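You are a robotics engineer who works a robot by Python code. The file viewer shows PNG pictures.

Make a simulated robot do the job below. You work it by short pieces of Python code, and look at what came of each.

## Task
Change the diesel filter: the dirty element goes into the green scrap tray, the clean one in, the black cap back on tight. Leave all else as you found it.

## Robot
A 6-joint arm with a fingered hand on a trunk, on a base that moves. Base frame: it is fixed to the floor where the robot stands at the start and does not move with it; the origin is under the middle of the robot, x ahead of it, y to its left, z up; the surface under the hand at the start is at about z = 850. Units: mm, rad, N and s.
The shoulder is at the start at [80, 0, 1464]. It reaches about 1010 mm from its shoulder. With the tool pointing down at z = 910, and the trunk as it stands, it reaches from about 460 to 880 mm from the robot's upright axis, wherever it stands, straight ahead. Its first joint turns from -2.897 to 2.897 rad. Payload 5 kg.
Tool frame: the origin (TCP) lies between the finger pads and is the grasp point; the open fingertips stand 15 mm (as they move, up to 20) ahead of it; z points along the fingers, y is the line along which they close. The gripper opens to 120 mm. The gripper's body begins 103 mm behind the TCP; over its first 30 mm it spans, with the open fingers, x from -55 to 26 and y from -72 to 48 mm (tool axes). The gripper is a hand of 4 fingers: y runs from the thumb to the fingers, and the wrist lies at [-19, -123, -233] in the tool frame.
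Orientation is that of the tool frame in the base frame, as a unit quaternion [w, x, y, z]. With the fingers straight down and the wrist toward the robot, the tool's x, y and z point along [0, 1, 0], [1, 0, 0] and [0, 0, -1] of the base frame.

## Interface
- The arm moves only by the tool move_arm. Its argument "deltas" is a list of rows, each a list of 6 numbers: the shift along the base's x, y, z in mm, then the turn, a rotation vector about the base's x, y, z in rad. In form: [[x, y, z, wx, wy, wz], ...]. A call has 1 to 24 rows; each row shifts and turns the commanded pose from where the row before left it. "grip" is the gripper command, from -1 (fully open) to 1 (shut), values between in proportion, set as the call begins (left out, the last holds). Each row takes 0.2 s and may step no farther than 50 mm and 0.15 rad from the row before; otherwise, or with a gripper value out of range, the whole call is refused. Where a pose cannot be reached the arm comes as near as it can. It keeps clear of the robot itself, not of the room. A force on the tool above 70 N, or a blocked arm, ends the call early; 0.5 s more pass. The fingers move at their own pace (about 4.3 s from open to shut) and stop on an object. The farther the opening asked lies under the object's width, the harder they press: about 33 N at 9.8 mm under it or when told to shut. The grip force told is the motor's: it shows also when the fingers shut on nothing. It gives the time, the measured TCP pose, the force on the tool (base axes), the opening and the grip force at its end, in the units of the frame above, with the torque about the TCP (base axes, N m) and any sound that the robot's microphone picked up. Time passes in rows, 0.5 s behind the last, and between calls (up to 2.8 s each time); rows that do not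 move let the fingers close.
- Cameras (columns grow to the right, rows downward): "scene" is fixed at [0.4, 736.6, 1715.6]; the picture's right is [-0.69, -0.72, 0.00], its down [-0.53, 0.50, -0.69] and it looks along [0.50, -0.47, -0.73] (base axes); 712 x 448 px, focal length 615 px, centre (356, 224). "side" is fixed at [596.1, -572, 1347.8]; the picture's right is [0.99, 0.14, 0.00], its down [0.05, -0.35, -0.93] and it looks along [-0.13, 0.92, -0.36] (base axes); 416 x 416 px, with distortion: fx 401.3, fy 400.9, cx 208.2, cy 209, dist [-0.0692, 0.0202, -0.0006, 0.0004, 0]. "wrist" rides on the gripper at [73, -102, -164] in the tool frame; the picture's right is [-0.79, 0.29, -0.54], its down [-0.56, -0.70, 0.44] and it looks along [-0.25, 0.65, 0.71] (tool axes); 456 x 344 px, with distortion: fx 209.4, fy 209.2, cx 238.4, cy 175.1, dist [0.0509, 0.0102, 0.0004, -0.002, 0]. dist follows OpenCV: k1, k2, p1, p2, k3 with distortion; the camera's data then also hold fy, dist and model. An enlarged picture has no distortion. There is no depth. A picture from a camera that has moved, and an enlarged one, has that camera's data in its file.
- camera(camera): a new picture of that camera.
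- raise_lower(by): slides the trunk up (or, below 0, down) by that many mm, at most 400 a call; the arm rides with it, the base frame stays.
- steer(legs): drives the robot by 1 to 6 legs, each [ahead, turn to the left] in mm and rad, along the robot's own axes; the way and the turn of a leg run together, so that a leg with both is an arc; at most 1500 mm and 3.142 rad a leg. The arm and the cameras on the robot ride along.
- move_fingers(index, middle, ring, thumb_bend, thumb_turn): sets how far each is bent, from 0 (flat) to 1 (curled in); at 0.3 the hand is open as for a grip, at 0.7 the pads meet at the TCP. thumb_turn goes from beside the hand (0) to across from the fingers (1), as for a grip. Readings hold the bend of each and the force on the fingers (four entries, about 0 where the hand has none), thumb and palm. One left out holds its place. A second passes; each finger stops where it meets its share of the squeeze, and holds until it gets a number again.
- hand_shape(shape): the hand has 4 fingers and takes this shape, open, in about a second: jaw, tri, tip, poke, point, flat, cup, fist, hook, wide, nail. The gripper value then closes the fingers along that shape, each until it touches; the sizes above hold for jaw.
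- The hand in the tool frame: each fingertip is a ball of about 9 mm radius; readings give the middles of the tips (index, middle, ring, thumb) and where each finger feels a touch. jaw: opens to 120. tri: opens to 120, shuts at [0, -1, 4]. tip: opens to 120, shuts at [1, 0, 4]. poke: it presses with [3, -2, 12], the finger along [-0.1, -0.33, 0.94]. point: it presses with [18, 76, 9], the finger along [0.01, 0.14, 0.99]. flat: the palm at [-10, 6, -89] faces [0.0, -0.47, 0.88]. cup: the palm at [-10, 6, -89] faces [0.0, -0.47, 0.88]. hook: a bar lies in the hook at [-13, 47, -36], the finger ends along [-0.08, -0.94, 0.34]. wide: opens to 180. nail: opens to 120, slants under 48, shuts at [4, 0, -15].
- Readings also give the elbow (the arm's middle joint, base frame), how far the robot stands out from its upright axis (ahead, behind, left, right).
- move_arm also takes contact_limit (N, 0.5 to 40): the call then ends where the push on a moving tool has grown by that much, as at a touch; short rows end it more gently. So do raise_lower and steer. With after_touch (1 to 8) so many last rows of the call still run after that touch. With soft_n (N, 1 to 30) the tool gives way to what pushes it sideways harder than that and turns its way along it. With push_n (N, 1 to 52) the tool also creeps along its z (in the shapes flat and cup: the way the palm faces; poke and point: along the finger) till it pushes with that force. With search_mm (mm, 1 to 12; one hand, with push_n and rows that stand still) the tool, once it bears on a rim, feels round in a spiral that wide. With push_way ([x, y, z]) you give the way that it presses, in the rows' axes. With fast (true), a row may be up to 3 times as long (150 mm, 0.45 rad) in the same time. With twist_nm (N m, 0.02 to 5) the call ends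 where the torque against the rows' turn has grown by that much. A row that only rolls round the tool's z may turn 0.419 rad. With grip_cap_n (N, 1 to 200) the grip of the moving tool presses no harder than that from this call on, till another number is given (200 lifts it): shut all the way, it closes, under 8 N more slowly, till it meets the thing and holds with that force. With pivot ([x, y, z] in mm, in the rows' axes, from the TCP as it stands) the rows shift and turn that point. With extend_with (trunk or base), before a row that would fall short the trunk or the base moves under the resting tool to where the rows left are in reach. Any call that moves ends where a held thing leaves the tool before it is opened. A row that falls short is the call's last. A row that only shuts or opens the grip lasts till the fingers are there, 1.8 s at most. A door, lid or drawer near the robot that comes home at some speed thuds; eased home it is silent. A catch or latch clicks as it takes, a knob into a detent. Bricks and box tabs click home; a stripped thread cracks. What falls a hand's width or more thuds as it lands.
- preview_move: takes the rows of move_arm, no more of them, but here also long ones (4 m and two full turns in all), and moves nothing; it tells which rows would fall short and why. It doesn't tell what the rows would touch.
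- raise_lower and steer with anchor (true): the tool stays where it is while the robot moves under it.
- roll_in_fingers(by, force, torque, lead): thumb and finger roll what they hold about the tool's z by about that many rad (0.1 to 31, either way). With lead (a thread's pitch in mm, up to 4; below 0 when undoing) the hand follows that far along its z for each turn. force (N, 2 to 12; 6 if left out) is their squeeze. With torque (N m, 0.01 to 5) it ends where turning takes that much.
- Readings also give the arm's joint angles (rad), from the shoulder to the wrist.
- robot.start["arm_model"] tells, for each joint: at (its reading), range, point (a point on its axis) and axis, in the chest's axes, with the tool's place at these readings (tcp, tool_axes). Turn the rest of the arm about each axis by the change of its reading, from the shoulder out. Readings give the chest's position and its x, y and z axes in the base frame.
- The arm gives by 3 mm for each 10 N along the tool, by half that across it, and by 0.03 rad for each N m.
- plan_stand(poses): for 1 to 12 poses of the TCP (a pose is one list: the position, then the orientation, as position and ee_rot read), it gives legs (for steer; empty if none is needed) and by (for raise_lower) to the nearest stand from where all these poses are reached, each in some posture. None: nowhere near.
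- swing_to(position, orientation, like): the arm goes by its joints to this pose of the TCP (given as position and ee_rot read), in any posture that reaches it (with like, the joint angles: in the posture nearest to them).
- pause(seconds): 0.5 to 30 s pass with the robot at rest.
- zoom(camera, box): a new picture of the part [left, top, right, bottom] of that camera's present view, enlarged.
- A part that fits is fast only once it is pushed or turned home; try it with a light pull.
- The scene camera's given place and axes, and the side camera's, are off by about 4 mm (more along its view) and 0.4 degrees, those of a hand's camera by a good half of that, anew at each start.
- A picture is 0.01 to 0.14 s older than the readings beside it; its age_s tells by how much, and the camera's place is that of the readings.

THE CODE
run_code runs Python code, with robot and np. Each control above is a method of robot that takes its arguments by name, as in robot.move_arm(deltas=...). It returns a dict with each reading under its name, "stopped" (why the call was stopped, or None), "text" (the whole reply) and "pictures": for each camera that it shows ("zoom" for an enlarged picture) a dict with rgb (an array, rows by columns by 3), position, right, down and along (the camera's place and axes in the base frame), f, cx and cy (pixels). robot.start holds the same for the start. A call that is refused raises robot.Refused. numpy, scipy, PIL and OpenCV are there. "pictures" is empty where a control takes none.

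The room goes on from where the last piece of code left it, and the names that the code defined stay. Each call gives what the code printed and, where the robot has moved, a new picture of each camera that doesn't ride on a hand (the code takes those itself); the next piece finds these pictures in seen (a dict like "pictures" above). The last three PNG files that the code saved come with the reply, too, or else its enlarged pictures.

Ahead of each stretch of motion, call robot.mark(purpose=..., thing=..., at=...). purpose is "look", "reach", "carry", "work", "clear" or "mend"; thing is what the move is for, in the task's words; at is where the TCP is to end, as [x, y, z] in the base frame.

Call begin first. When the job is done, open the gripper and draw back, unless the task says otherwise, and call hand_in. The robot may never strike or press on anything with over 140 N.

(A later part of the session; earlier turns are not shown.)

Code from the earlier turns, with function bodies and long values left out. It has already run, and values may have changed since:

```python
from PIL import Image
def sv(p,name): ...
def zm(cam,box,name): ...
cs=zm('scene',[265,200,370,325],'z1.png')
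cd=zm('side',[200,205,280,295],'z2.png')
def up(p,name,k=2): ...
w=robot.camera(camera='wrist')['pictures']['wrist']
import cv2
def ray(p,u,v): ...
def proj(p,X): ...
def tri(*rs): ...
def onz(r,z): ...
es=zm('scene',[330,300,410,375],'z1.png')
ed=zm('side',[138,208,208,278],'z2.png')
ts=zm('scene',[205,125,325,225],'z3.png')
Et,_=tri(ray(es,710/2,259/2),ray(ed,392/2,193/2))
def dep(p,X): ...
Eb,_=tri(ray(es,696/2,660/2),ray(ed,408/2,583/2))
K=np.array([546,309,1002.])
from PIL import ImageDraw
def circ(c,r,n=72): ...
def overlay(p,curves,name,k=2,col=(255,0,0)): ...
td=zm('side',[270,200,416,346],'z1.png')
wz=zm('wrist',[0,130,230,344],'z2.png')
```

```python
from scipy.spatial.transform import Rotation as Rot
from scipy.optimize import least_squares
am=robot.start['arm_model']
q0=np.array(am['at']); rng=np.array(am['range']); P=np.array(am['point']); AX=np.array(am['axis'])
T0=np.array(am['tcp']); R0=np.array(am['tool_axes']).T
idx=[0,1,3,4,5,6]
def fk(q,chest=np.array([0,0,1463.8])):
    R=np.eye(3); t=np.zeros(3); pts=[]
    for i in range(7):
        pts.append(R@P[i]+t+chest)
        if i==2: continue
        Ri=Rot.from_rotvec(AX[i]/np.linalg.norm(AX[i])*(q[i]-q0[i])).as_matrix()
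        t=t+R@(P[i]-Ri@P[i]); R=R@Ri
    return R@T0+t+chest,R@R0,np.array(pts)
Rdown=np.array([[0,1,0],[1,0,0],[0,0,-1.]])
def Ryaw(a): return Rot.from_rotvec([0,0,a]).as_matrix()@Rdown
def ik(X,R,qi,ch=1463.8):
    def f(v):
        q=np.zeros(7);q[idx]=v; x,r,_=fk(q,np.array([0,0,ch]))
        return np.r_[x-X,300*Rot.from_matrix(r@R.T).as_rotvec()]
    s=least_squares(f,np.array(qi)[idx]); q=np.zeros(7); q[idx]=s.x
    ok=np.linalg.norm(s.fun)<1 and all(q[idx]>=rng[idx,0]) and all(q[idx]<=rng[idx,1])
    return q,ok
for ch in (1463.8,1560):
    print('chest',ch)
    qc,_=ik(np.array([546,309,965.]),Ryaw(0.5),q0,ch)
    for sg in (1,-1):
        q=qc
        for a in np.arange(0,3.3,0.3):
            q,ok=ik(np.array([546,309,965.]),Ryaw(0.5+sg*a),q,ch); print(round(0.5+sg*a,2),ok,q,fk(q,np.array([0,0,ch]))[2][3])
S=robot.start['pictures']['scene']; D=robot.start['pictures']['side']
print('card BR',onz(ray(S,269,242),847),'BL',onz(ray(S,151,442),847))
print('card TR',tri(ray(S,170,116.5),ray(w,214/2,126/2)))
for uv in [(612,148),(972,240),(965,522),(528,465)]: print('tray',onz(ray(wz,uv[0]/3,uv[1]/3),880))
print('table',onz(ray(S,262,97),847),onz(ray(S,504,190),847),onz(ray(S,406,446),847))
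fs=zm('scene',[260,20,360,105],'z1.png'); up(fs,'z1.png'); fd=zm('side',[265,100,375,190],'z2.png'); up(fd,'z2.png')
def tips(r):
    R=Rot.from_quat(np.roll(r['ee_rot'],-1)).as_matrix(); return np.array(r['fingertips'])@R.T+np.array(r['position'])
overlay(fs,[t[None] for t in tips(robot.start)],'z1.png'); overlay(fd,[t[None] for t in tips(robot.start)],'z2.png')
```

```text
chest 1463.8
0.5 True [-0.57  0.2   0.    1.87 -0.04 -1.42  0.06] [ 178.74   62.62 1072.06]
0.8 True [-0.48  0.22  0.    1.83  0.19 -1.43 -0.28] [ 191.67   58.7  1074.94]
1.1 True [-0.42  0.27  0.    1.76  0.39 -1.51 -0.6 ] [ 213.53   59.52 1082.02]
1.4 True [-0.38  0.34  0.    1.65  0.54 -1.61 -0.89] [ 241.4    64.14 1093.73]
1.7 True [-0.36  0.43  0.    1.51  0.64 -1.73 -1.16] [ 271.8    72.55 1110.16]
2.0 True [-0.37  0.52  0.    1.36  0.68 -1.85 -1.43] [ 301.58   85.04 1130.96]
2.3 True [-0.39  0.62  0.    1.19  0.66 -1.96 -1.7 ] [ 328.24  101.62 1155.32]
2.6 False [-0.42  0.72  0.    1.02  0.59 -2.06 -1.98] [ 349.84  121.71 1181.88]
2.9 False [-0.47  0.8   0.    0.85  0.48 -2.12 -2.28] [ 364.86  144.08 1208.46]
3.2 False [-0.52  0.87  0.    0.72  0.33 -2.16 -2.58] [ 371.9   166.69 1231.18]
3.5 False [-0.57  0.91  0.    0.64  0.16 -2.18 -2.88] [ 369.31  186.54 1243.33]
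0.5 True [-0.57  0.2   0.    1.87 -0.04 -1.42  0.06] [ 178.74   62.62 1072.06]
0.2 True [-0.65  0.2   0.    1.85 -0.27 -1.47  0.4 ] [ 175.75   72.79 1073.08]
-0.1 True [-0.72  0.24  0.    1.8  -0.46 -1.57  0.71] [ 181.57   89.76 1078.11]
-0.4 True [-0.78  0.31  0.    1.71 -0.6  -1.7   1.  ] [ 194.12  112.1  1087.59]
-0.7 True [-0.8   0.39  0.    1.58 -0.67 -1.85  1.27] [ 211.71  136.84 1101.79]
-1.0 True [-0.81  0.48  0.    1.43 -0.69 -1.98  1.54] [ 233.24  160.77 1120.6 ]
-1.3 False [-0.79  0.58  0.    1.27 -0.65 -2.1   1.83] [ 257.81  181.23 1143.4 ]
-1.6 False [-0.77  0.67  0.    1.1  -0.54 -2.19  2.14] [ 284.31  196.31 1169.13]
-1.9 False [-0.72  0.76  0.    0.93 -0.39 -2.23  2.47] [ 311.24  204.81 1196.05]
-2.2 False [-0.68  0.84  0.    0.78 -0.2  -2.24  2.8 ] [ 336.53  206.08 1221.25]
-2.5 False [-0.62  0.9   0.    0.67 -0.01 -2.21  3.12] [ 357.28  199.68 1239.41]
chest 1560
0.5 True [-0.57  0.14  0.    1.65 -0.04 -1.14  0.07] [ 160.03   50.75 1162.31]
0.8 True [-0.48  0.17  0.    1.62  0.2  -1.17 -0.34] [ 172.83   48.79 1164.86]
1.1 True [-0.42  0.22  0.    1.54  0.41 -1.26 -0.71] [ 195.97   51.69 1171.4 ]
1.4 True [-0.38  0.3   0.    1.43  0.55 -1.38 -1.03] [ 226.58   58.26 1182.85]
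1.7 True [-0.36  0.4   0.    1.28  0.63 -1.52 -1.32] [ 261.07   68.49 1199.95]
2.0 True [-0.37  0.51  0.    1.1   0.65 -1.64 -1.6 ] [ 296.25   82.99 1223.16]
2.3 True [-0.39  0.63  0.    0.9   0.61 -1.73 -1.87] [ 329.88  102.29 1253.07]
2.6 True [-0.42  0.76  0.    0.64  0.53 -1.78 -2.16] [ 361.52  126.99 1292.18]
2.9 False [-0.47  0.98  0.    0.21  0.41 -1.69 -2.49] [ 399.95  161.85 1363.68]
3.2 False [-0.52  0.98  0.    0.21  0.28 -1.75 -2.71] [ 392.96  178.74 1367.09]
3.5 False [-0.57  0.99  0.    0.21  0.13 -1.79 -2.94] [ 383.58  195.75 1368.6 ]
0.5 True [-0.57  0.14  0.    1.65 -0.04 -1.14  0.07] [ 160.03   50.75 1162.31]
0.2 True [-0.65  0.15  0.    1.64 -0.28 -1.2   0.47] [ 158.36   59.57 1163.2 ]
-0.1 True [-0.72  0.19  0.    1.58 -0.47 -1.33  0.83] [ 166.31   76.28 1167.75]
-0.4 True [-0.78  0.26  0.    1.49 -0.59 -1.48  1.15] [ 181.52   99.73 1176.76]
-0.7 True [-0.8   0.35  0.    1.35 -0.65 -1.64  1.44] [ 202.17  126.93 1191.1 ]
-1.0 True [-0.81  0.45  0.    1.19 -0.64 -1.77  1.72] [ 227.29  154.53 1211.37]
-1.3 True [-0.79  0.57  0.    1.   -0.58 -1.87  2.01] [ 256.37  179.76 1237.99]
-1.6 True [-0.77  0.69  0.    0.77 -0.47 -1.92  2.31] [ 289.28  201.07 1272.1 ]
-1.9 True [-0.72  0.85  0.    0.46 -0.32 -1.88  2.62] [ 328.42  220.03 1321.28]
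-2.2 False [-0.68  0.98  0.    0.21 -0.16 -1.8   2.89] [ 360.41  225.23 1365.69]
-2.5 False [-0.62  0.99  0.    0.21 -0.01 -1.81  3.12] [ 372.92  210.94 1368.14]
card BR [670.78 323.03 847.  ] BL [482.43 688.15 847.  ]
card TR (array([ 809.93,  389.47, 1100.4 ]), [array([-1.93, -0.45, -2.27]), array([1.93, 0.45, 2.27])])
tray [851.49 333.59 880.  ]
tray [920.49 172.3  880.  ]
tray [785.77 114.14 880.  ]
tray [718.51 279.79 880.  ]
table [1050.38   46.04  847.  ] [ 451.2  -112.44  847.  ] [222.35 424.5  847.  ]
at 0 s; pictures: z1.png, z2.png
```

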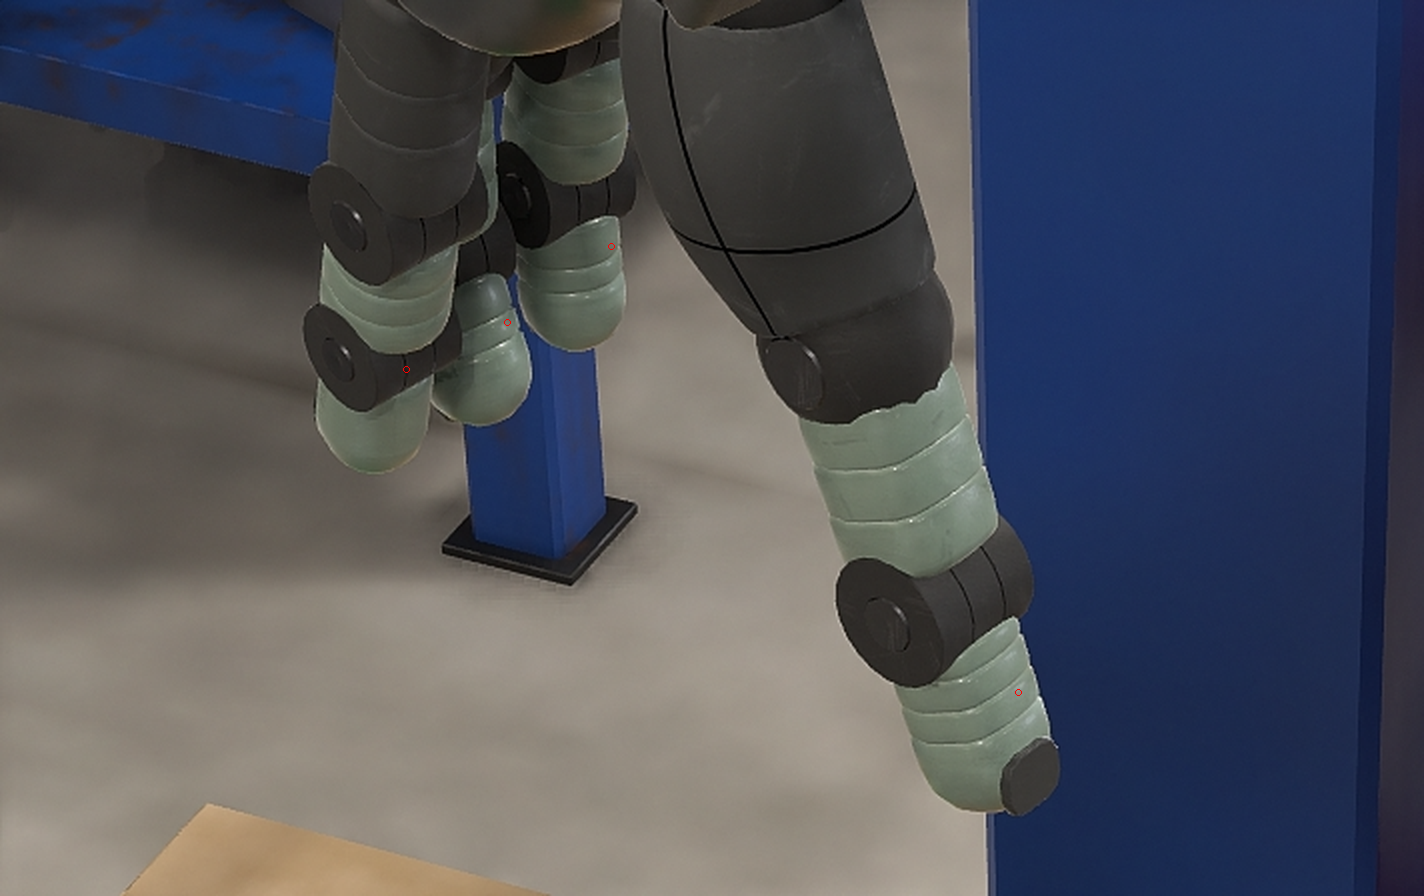

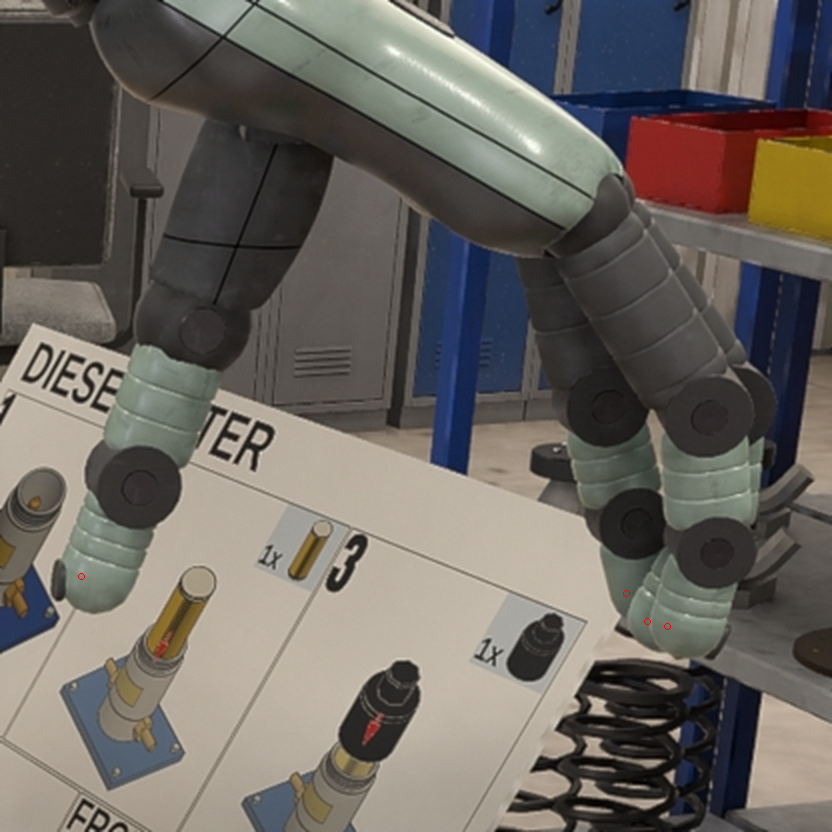

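```python
OBS=[]  # (cam, pic, name or XYZ, u, v, sigma_px)
def ob(cam,p,k,name,u,v,s=1.0): OBS.append((cam,p,name,u/k,v/k,s))
for n,uv in dict(B=(768,805),C=(1014,372),A=(403,673),Bc=(793,866),Cc=(1066,366),knob=(695,117),cardc=(345,295),cb1=(62,117),cb2=(254,355),Ccb=(1066,382)).items(): ob('scene',cs,2,n,*uv,1.2)
for n,uv in dict(B=(150,467),C=(306,737),D=(677,682),Bc=(104,467),Cc=(280,783),Dc=(731,715),knob=(411,63),Ccb=(280,802)).items(): ob('side',cd,2,n,*uv,1.2)
ob('scene',es,2,'Et',710,259,1.5); ob('side',ed,2,'Et',392,193,1.2)
for n,uv in dict(l1=(838,623),l2=(847,687),l3=(1024,378),l4=(1029,440)).items(): ob('scene',ts,2,n,*uv,1.2)
for n,uv in dict(l1=(281,443),l2=(277,487),l3=(407,563),l4=(400,609),cardc=(104,366),cb1=(172,146),cb2=(80,305)).items(): ob('side',td,2,n,*uv,1)
for n,uv in dict(l1=(648,492),l2=(638,507),l3=(868,516),l4=(850,529),cardc=(302,548),cb1=(182,304),cb2=(163,515),D=(389,787),Dc=(434,754)).items(): ob('wrist',wz,3,n,*uv,0.7)
tp=tips(robot.start)
for i,uv in enumerate([(372,421),(480,375),(573,300),(978,748)]): ob('scene',fs,2,tp[i],*uv,4)
ob('side',fd,2,tp[3],100,576,2); ob('side',fd,2,tp[2],688,621,2)
CAL={c:np.zeros(6) for c in ('scene','side','wrist')}
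def cor(p,cam,e=None):
    e=CAL[cam] if e is None else e
    R=np.array([p['right'],p['down'],p['along']]).T
    q={k:v for k,v in p.items()}; q['position']=np.array(p['position'])+R@e[:3]
    R2=R@Rot.from_rotvec(e[3:]).as_matrix(); q['right'],q['down'],q['along']=R2.T
    return q
def BA(verbose=True):
    names=sorted({o[2] for o in OBS if isinstance(o[2],str)})
    names=[n for n in names if sum(1 for o in OBS if isinstance(o[2],str) and o[2]==n)>1]
    X0=[tri(*[ray(cor(o[1],o[0]),o[3],o[4]) for o in OBS if isinstance(o[2],str) and o[2]==n])[0] for n in names]
    cams=['scene','side','wrist']; sg=np.r_[[3,3,5,.005,.005,.005]*2,[1.7,1.7,2.8,.003,.003,.003]]
    use=[o for o in OBS if not isinstance(o[2],str) or o[2] in names]
    def f(v):
        r=list(v[:18]/sg)
        for c,p,n,u,vv,s in use:
            X=v[18+3*names.index(n):21+3*names.index(n)] if isinstance(n,str) else n
            i=cams.index(c); r+=list((proj(cor(p,c,v[6*i:6*i+6]),X)[0]-[u,vv])/s)
        return np.array(r)
    s=least_squares(f,np.r_[np.concatenate([CAL[c] for c in cams]),np.ravel(X0)],x_scale=np.r_[sg,np.ones(3*len(names))],loss='soft_l1',f_scale=2)
    for i,c in enumerate(cams): CAL[c]=s.x[6*i:6*i+6]
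    sd=np.sqrt(np.diag(np.linalg.inv(s.jac.T@s.jac)))
    PT={n:s.x[18+3*i:21+3*i] for i,n in enumerate(names)}
    if verbose:
        for c in cams: print(c,CAL[c][:3],np.degrees(CAL[c][3:]))
        for i,n in enumerate(names): print(n,PT[n],sd[18+3*i:21+3*i])
        res=s.fun[18:].reshape(-1,2)
        print('rms',res.std(),[(o[0],o[2],r) for o,r in zip(use,res) if np.abs(r).max()>2])
    return PT
PT=BA()
print('plate centre',(PT['B']+PT['D'])/2)
overlay(cor(wz,'wrist'),[t[None] for t in tp],'z1.png',3)
```

```text
scene [ 1.12 -2.91 -4.35] [ 0.23  0.29 -0.08]
side [-1.75  0.52  2.87] [ 0.01 -0.17  0.02]
wrist [ 1.65 -0.62 -0.  ] [ 0.08  0.13 -0.03]
B [470.97 349.56 861.4 ] [1.47 1.6  1.74]
Bc [456.6  355.11 857.28] [1.51 1.63 1.78]
C [527.92 213.58 861.52] [1.26 1.44 1.54]
Cc [523.   199.52 856.8 ] [1.27 1.46 1.56]
Ccb [522.83 199.86 851.1 ] [1.28 1.46 1.58]
D [618.08 252.01 861.67] [1.16 1.36 1.65]
Dc [631.58 246.17 856.74] [1.16 1.37 1.66]
Et [366.6  349.48 943.86] [1.56 1.62 1.6 ]
cardc [667.77 321.59 861.97] [1.2  1.32 1.67]
cb1 [694.73 376.94 947.43] [1.12 1.28 1.41]
cb2 [657.39 357.34 874.27] [1.19 1.35 1.63]
knob [ 543.57  300.88 1006.21] [1.08 1.26 1.16]
l1 [733.27 236.09 879.86] [1.14 1.19 1.51]
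l2 [733.35 235.49 859.61] [1.17 1.23 1.59]
l3 [768.09 153.63 880.07] [1.12 1.19 1.48]
l4 [767.87 153.51 860.48] [1.15 1.21 1.54]
rms 0.33050314212788623 []
plate centre [544.52 300.79 861.53]
at 0 s; pictures: z1.png
```

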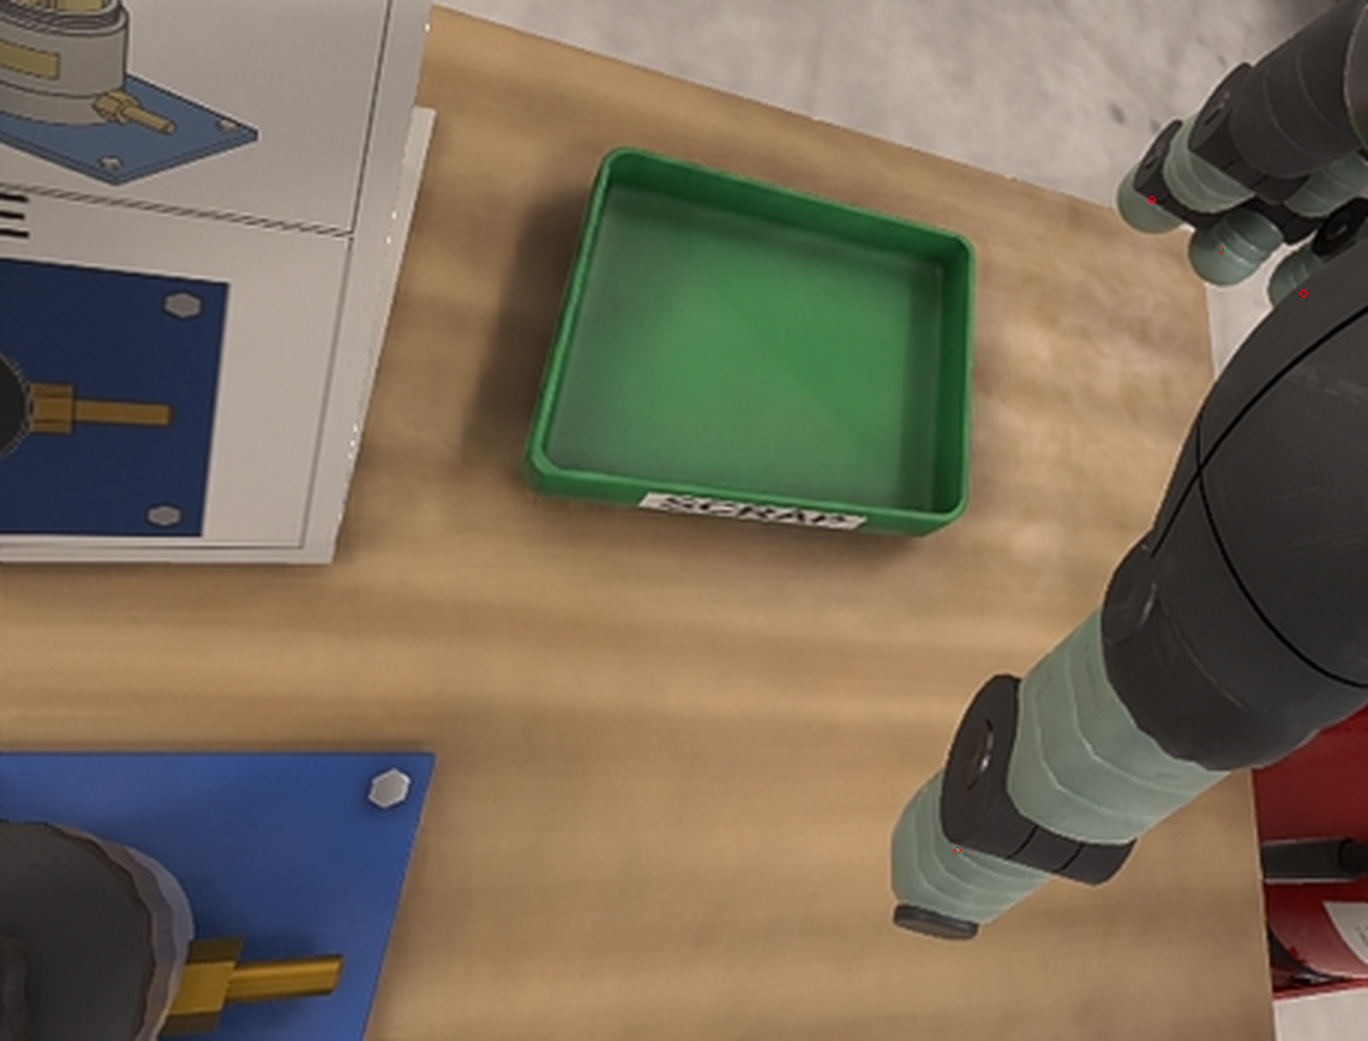

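```python
H=np.array([544.2,300.8])
def cyl(z,r,c=None): return circ([*(H if c is None else c),z],r)
def Rof(r): return Rot.from_quat(np.roll(r['ee_rot'],-1)).as_matrix()
def yaw_of(r):
    R=Rof(r); return np.arctan2(R[1,1],R[0,1])
def show(r,extra=False):
    print('t',r['clock'],'pos',r['position'],'yaw %.3f'%yaw_of(r),'zaxis',np.round(Rof(r)[:,2],3).tolist(),'F',r['contact_force'],'M',r['moment'],'w',r['gripper_width'],'ff',r['finger_force'],r['finger forces'],'stop',r['stopped'])
    if extra: print(r['text'])
robot.mark(purpose='reach',thing='black cap',at=[544,301,972])
r=robot.hand_shape(shape='tri'); print(r['text'])
cur=np.array(r['position'])
tgt=np.array([544.2,300.8,1050]); 
pv=robot.preview_move(deltas=[[*(tgt-cur),0,0,-0.95],[0,0,-78,0,0,0],[0,0,0,0,0,1.6],[0,0,0,0,0,1.65],[0,0,70,0,0,0]]); print(pv['text'])
cv=[cyl(1006,21),cyl(984,38.5),cyl(936,38.5),cyl(857,37),cyl(880,37)]
overlay(cor(cs,'scene'),cv,'z1.png'); overlay(cor(cd,'side'),cv,'z2.png')
```

```text
clock: 0.9
position: [690.7, 180.6, 1154.0]
ee_rot: [0.0, 0.707, 0.707, 0.0]
contact_force: [-0.9, -0.5, 0.0]
moment: [0.03, 0.02, 0.0]
gripper_width: 118.5
finger_force: 0.1
shape: tri
bend: [0.31, 0.3, 0.94, 0.3, 0.97]
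finger forces: [0.0, 0.0, 0.1, 0.0, 0.1, 0.0]
fingertips: [[10.4, 67.7, 4.2], [-11.4, 69.3, 4.6], [-33.0, -8.5, -63.1], [-0.1, -70.0, 2.2]]
joint angles: [-0.319, 0.611, 0.0, 1.829, -0.195, -1.813, 0.211]
elbow: [333.0, 84.2, 1153.0]
trunk travel left (down, up): [-743.0, 97.0]
robot x, y, heading: [-1.8, -5.4, 0.005]
stands out: [783.0, 296.0, 338.0, 338.0]
chest position: [-0.2, 0.6, 1463.8]
chest axes: [[1.0, 0.0, 0.0], [0.0, 1.0, -0.0001], [0.0, 0.0001, 1.0]]
would fall short: row 1, 2, 5 (row 1: joint 5 at its end (1 is at the shoulder); short by 50.0 mm and 0.227 rad; no clear posture reaches the last pose from here; it does with the base 450.0 mm ahead and 0.0 to the left; it does with the tool turned by [0.175, -0.192, 0.0] rad about the base axes; with extend_with the robot looks for a place from which the rows are in reach)
fingertips at the last pose, as now bent (base frame): [[491.0, 345.0, 1038.0], [507.0, 360.0, 1037.0], [575.0, 316.0, 1105.0], [591.0, 249.0, 1040.0]]
at 1 s; pictures: scene, side, z1.png, z2.png
```

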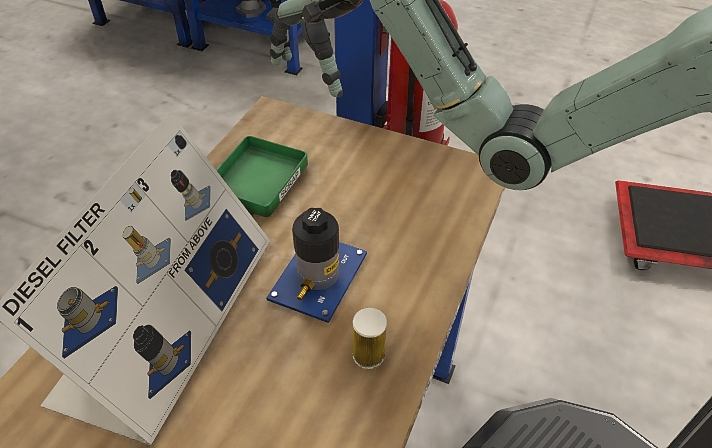

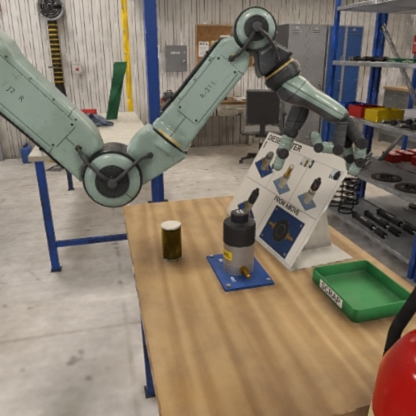

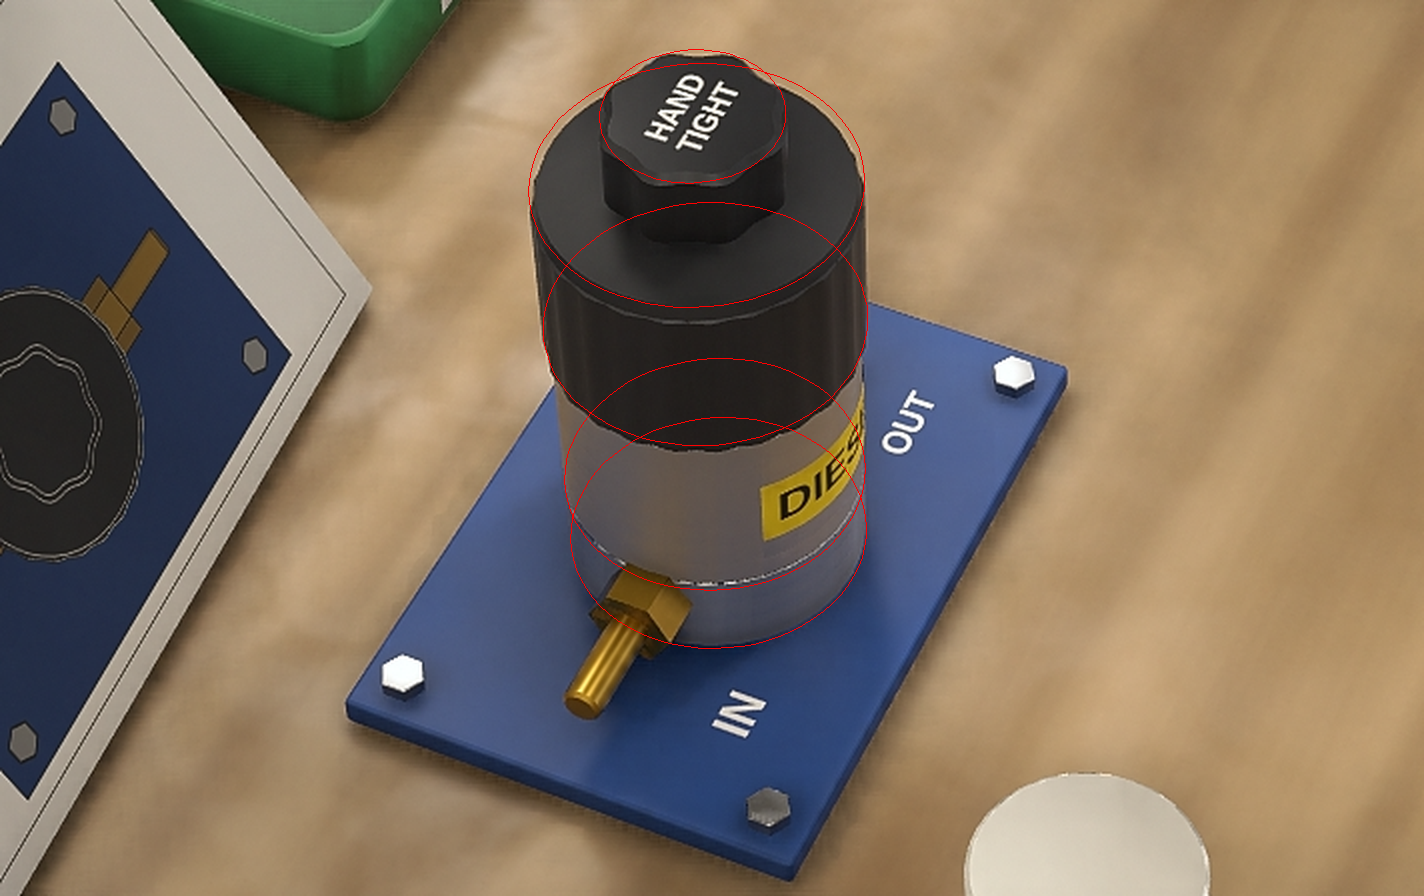

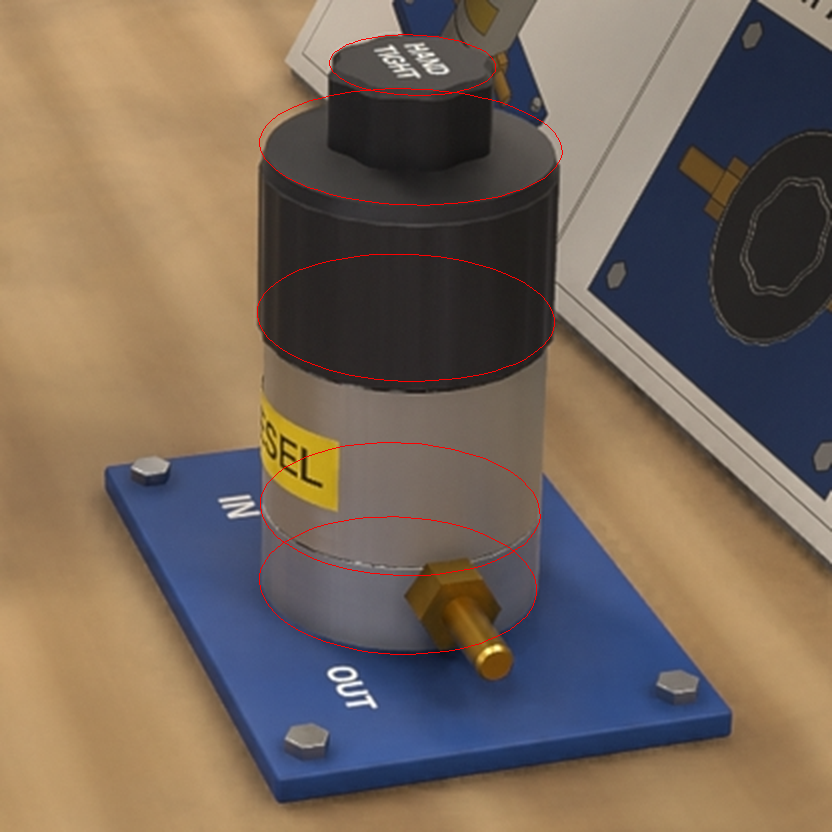

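```python
def yrange(X,ch):
    a0=np.arctan2(X[1],X[0]-80); qc,ok=ik(np.array(X),Ryaw(a0),q0,ch)
    if not ok: return None
    out=[]
    for sg in (-1,1):
        q=qc;a=a0
        while abs(a-a0)<3:
            q,ok=ik(np.array(X),Ryaw(a+sg*.05),q,ch)
            if not ok or q[3]<0.45 or q[5]<-1.98: break
            a+=sg*.05
        out.append(round(a,2))
    return out
for ch in (1464,1510,1530,1550):
    print(ch,[yrange(X,ch) for X in ([544,301,968.],[544,301,1035.],[544,301,1060.],[800,212,935.],[367,350,930.],[367,350,1050.],[560,120,886.])])
f2=zm('side',[265,100,375,190],'z1.png')
Rr=Rof(r)
overlay(cor(f2,'side'),[t[None] for t in tips(r)]+[np.array([[-33,-60,z],[-33,80,z]])@Rr.T+cur for z in (-13,-25,-38)],'z1.png')
```

```text
1464 [[np.float64(-0.92), np.float64(2.28)], [np.float64(-0.67), np.float64(1.93)], [np.float64(-0.52), np.float64(1.78)], [np.float64(-0.76), np.float64(1.04)], [np.float64(-0.57), np.float64(2.38)], [np.float64(-0.02), np.float64(1.83)], [np.float64(-1.51), np.float64(2.14)]]
1510 [[np.float64(-1.17), np.float64(2.63)], [np.float64(-0.87), np.float64(2.13)], [np.float64(-0.72), np.float64(2.03)], [np.float64(-0.56), np.float64(0.84)], [np.float64(-0.77), np.float64(2.63)], [np.float64(-0.27), np.float64(2.03)], [np.float64(-1.81), np.float64(2.89)]]
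1530 [[np.float64(-1.32), np.float64(3.13)], [np.float64(-0.92), np.float64(2.28)], [np.float64(-0.82), np.float64(2.13)], [np.float64(-0.46), np.float64(0.69)], [np.float64(-0.87), np.float64(2.73)], [np.float64(-0.32), np.float64(2.13)], [np.float64(-2.66), np.float64(3.24)]]
1550 [[np.float64(-1.57), np.float64(2.93)], [np.float64(-1.02), np.float64(2.38)], [np.float64(-0.92), np.float64(2.23)], [np.float64(-0.26), np.float64(0.54)], [np.float64(-0.97), np.float64(2.88)], [np.float64(-0.42), np.float64(2.23)], [np.float64(-2.56), np.float64(2.74)]]
at 1 s; pictures: z1.png
```

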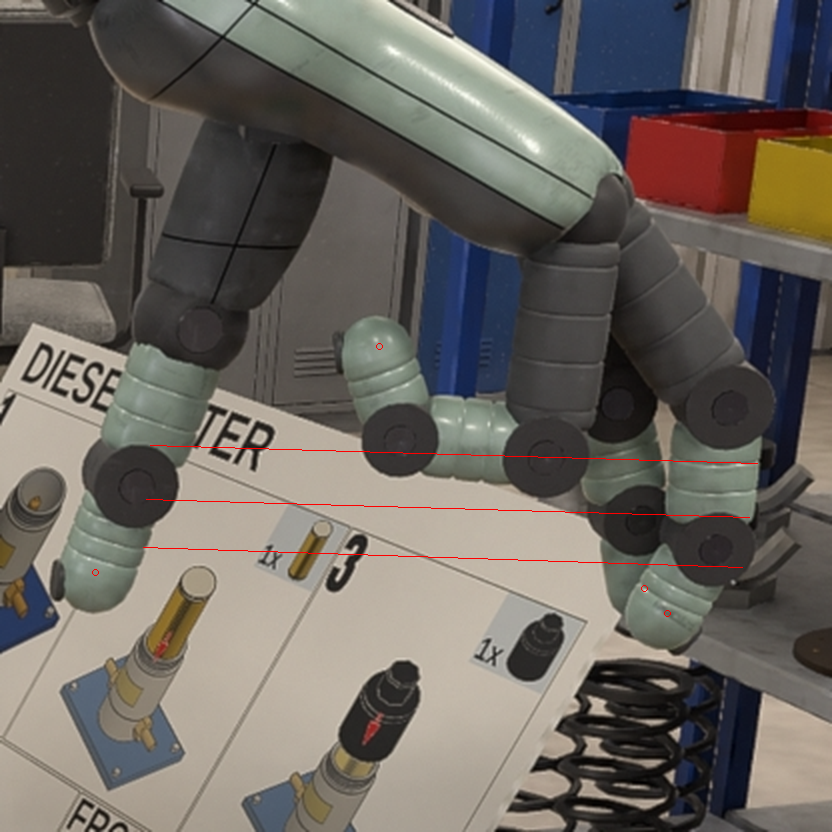

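```python
robot.mark(purpose='reach',thing='black cap',at=[544,301,972])
r=robot.raise_lower(by=70,anchor=True); show(r); print(r['chest position'])
CMD={'p':np.array(r['position'],float),'yaw':yaw_of(r)}
from scipy.interpolate import CubicSpline, PchipInterpolator
def path_rows(wps,step=40,astep=0.13,ease=True,n=None):
    pts=np.array([[*CMD['p'],CMD['yaw']]]+[list(x) for x in wps],float)
    d=np.diff(pts,axis=0); L=np.maximum(np.linalg.norm(d[:,:3],axis=1)/step,np.abs(d[:,3])/astep); s=np.r_[0,np.cumsum(L)]
    sp=PchipInterpolator(s,pts)
    N=n or max(1,int(np.ceil(s[-1]+(1 if ease else 0))))
    while True:
        wgt=np.ones(N)
        if ease and N>=3: wgt[0]=wgt[-1]=0.5
        u=np.r_[0,np.cumsum(wgt)]/wgt.sum()*s[-1]; dd=np.diff(sp(u),axis=0)
        if np.linalg.norm(dd[:,:3],axis=1).max()<49 and np.abs(dd[:,3]).max()<0.149: break
        N+=1
    return [[float(x[0]),float(x[1]),float(x[2]),0,0,float(x[3])] for x in dd]
LOG=[]
def run(rows,**kw):
    global r
    r=robot.move_arm(deltas=rows,**kw); LOG.append(r)
    a=np.sum(rows,axis=0)
    if r['stopped'] or any(k in kw for k in ('soft_n','push_n')):
        CMD['p']=np.array(r['position'],float); y=yaw_of(r); ref=CMD['yaw']+a[5]/2; CMD['yaw']=y+2*np.pi*round((ref-y)/(2*np.pi))
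    else: CMD['p']=CMD['p']+a[:3]; CMD['yaw']+=a[5]
    show(r); 
    for k in r:
        if k not in robot.start and k!='pictures': print('  ',k,':',r[k])
    return r
rows=path_rows([[544.2,300.8,1040,-0.85]])
pv=robot.preview_move(deltas=rows+[[0,0,-68,0,0,-0.4],[0,0,0,0,0,2],[0,0,0,0,0,2]]); print(pv['text'])
if 'fall short: row' not in pv['text']:
    run(rows); print(r['text'])
    w1=robot.camera(camera='wrist')['pictures']['wrist']; r1=r
    overlay(cor(w1,'wrist'),[cyl(1006,21),cyl(978,38.5),cyl(933,38.5)]+[PT[n][None] for n in 'BCD'],'z1.png',3)
```

```text
t 2.5 pos [691.1, 180.8, 1153.7] yaw 0.000 zaxis [0.0, 0.0, -1.0] F [1.0, -0.6, 0.2] M [-0.02, 0.03, 0.0] w 118.5 ff 0.0 [0.0, 0.0, 0.0, 0.0, 0.0, 0.0] stop None
[-0.4, -0.5, 1534.5]
every row is in reach
fingertips at the last pose, as now bent (base frame): [[477.0, 317.0, 969.0], [485.0, 337.0, 968.0], [565.0, 328.0, 1038.0], [609.0, 274.0, 971.0]]
t 4.6 pos [542.3, 302.3, 1041.8] yaw -0.853 zaxis [0.005, 0.004, -1.0] F [-0.3, 0.6, -0.7] M [-0.01, 0.02, 0.02] w 118.5 ff 0.0 [0.0, 0.0, 0.1, 0.1, 0.1, 0.0] stop None
   joints allow a turn about the tool's z of : [0.175, -3.142]
clock: 4.6
position: [542.3, 302.3, 1041.8]
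ee_rot: [-0.001, 0.936, 0.351, 0.003]
contact_force: [-0.3, 0.6, -0.7]
moment: [-0.01, 0.02, 0.02]
gripper_width: 118.5
finger_force: 0.0
shape: tri
bend: [0.31, 0.3, 0.95, 0.3, 0.97]
finger forces: [0.0, 0.0, 0.1, 0.1, 0.1, 0.0]
fingertips: [[10.4, 67.7, 4.2], [-11.4, 69.3, 4.6], [-33.6, -8.8, -65.1], [-0.1, -70.0, 2.2]]
joint angles: [-0.805, 0.415, 0.0, 1.557, -0.698, -1.934, 1.389]
elbow: [218.9, 147.6, 1177.6]
joints allow a turn about the tool's z of: [0.175, -3.142]
trunk travel left (down, up): [-813.0, 27.0]
robot x, y, heading: [-1.8, -5.4, 0.005]
stands out: [609.0, 296.0, 456.0, 338.0]
chest position: [-0.5, -0.5, 1534.2]
chest axes: [[1.0, 0.0, -0.0001], [0.0, 1.0, -0.0001], [0.0001, 0.0001, 1.0]]
at 5 s; pictures: scene, side, z1.png
```

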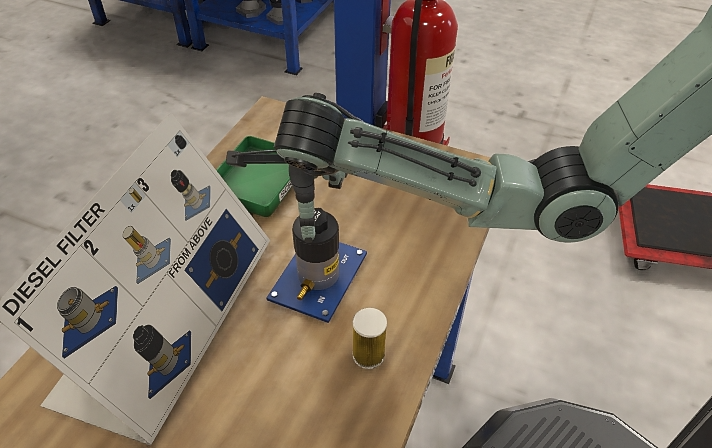

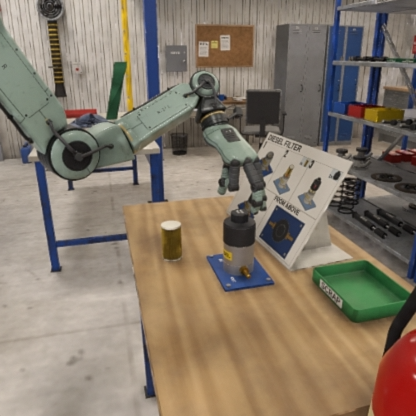

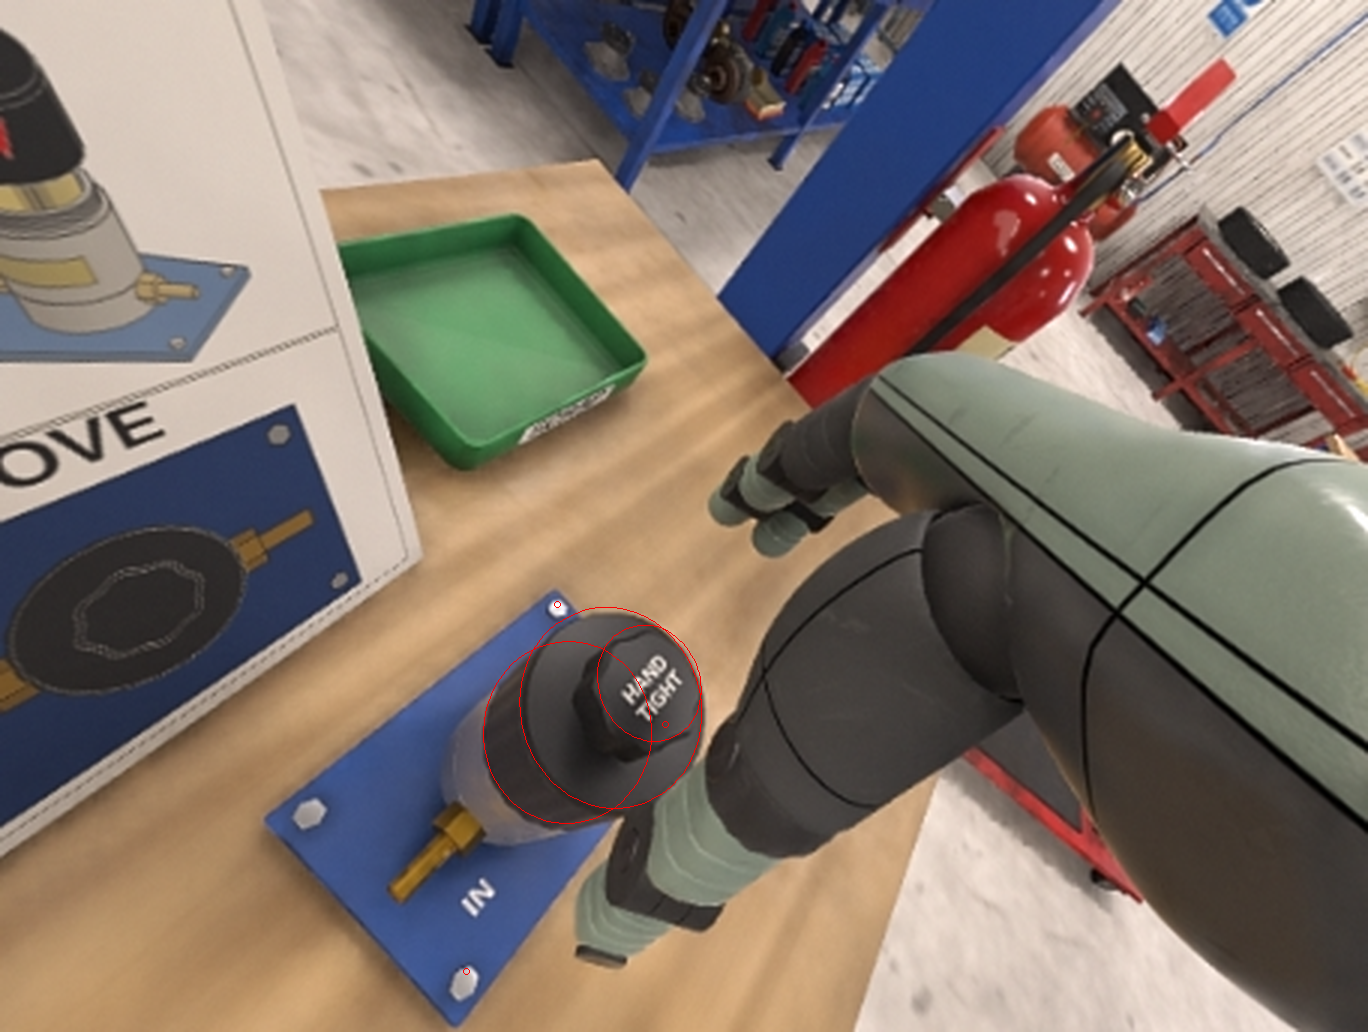

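```python
rz=robot.zoom(camera='wrist',box=[70,130,250,344]); w1z=rz['pictures']['zoom']; print(rz['text']); print(w1z['position'],w1['position'],w1z['along'].tolist(),w1['along'].tolist())
up(w1z,'z1.png',3)
rr=robot.camera(camera='wrist'); print(rr.keys())
f3=zm('side',[205,155,285,235],'z2.png'); overlay(cor(f3,'side'),[t[None] for t in tips(rr if 'fingertips' in rr else r)],'z2.png')
f4=zm('scene',[275,160,365,250],'z3.png'); overlay(cor(f4,'scene'),[t[None] for t in tips(rr if 'fingertips' in rr else r)],'z3.png')
```

```text
1.67 times; it has an f, cx and cy of its own
[ 529.2  426.1 1205.2] [ 529.2  426.1 1205.2] [0.242, -0.6549, -0.7159] [0.242, -0.6549, -0.7159]
dict_keys(['stopped', 'text', 'taken', 'pictures'])
at 5 s; pictures: z1.png, z2.png, z3.png
```

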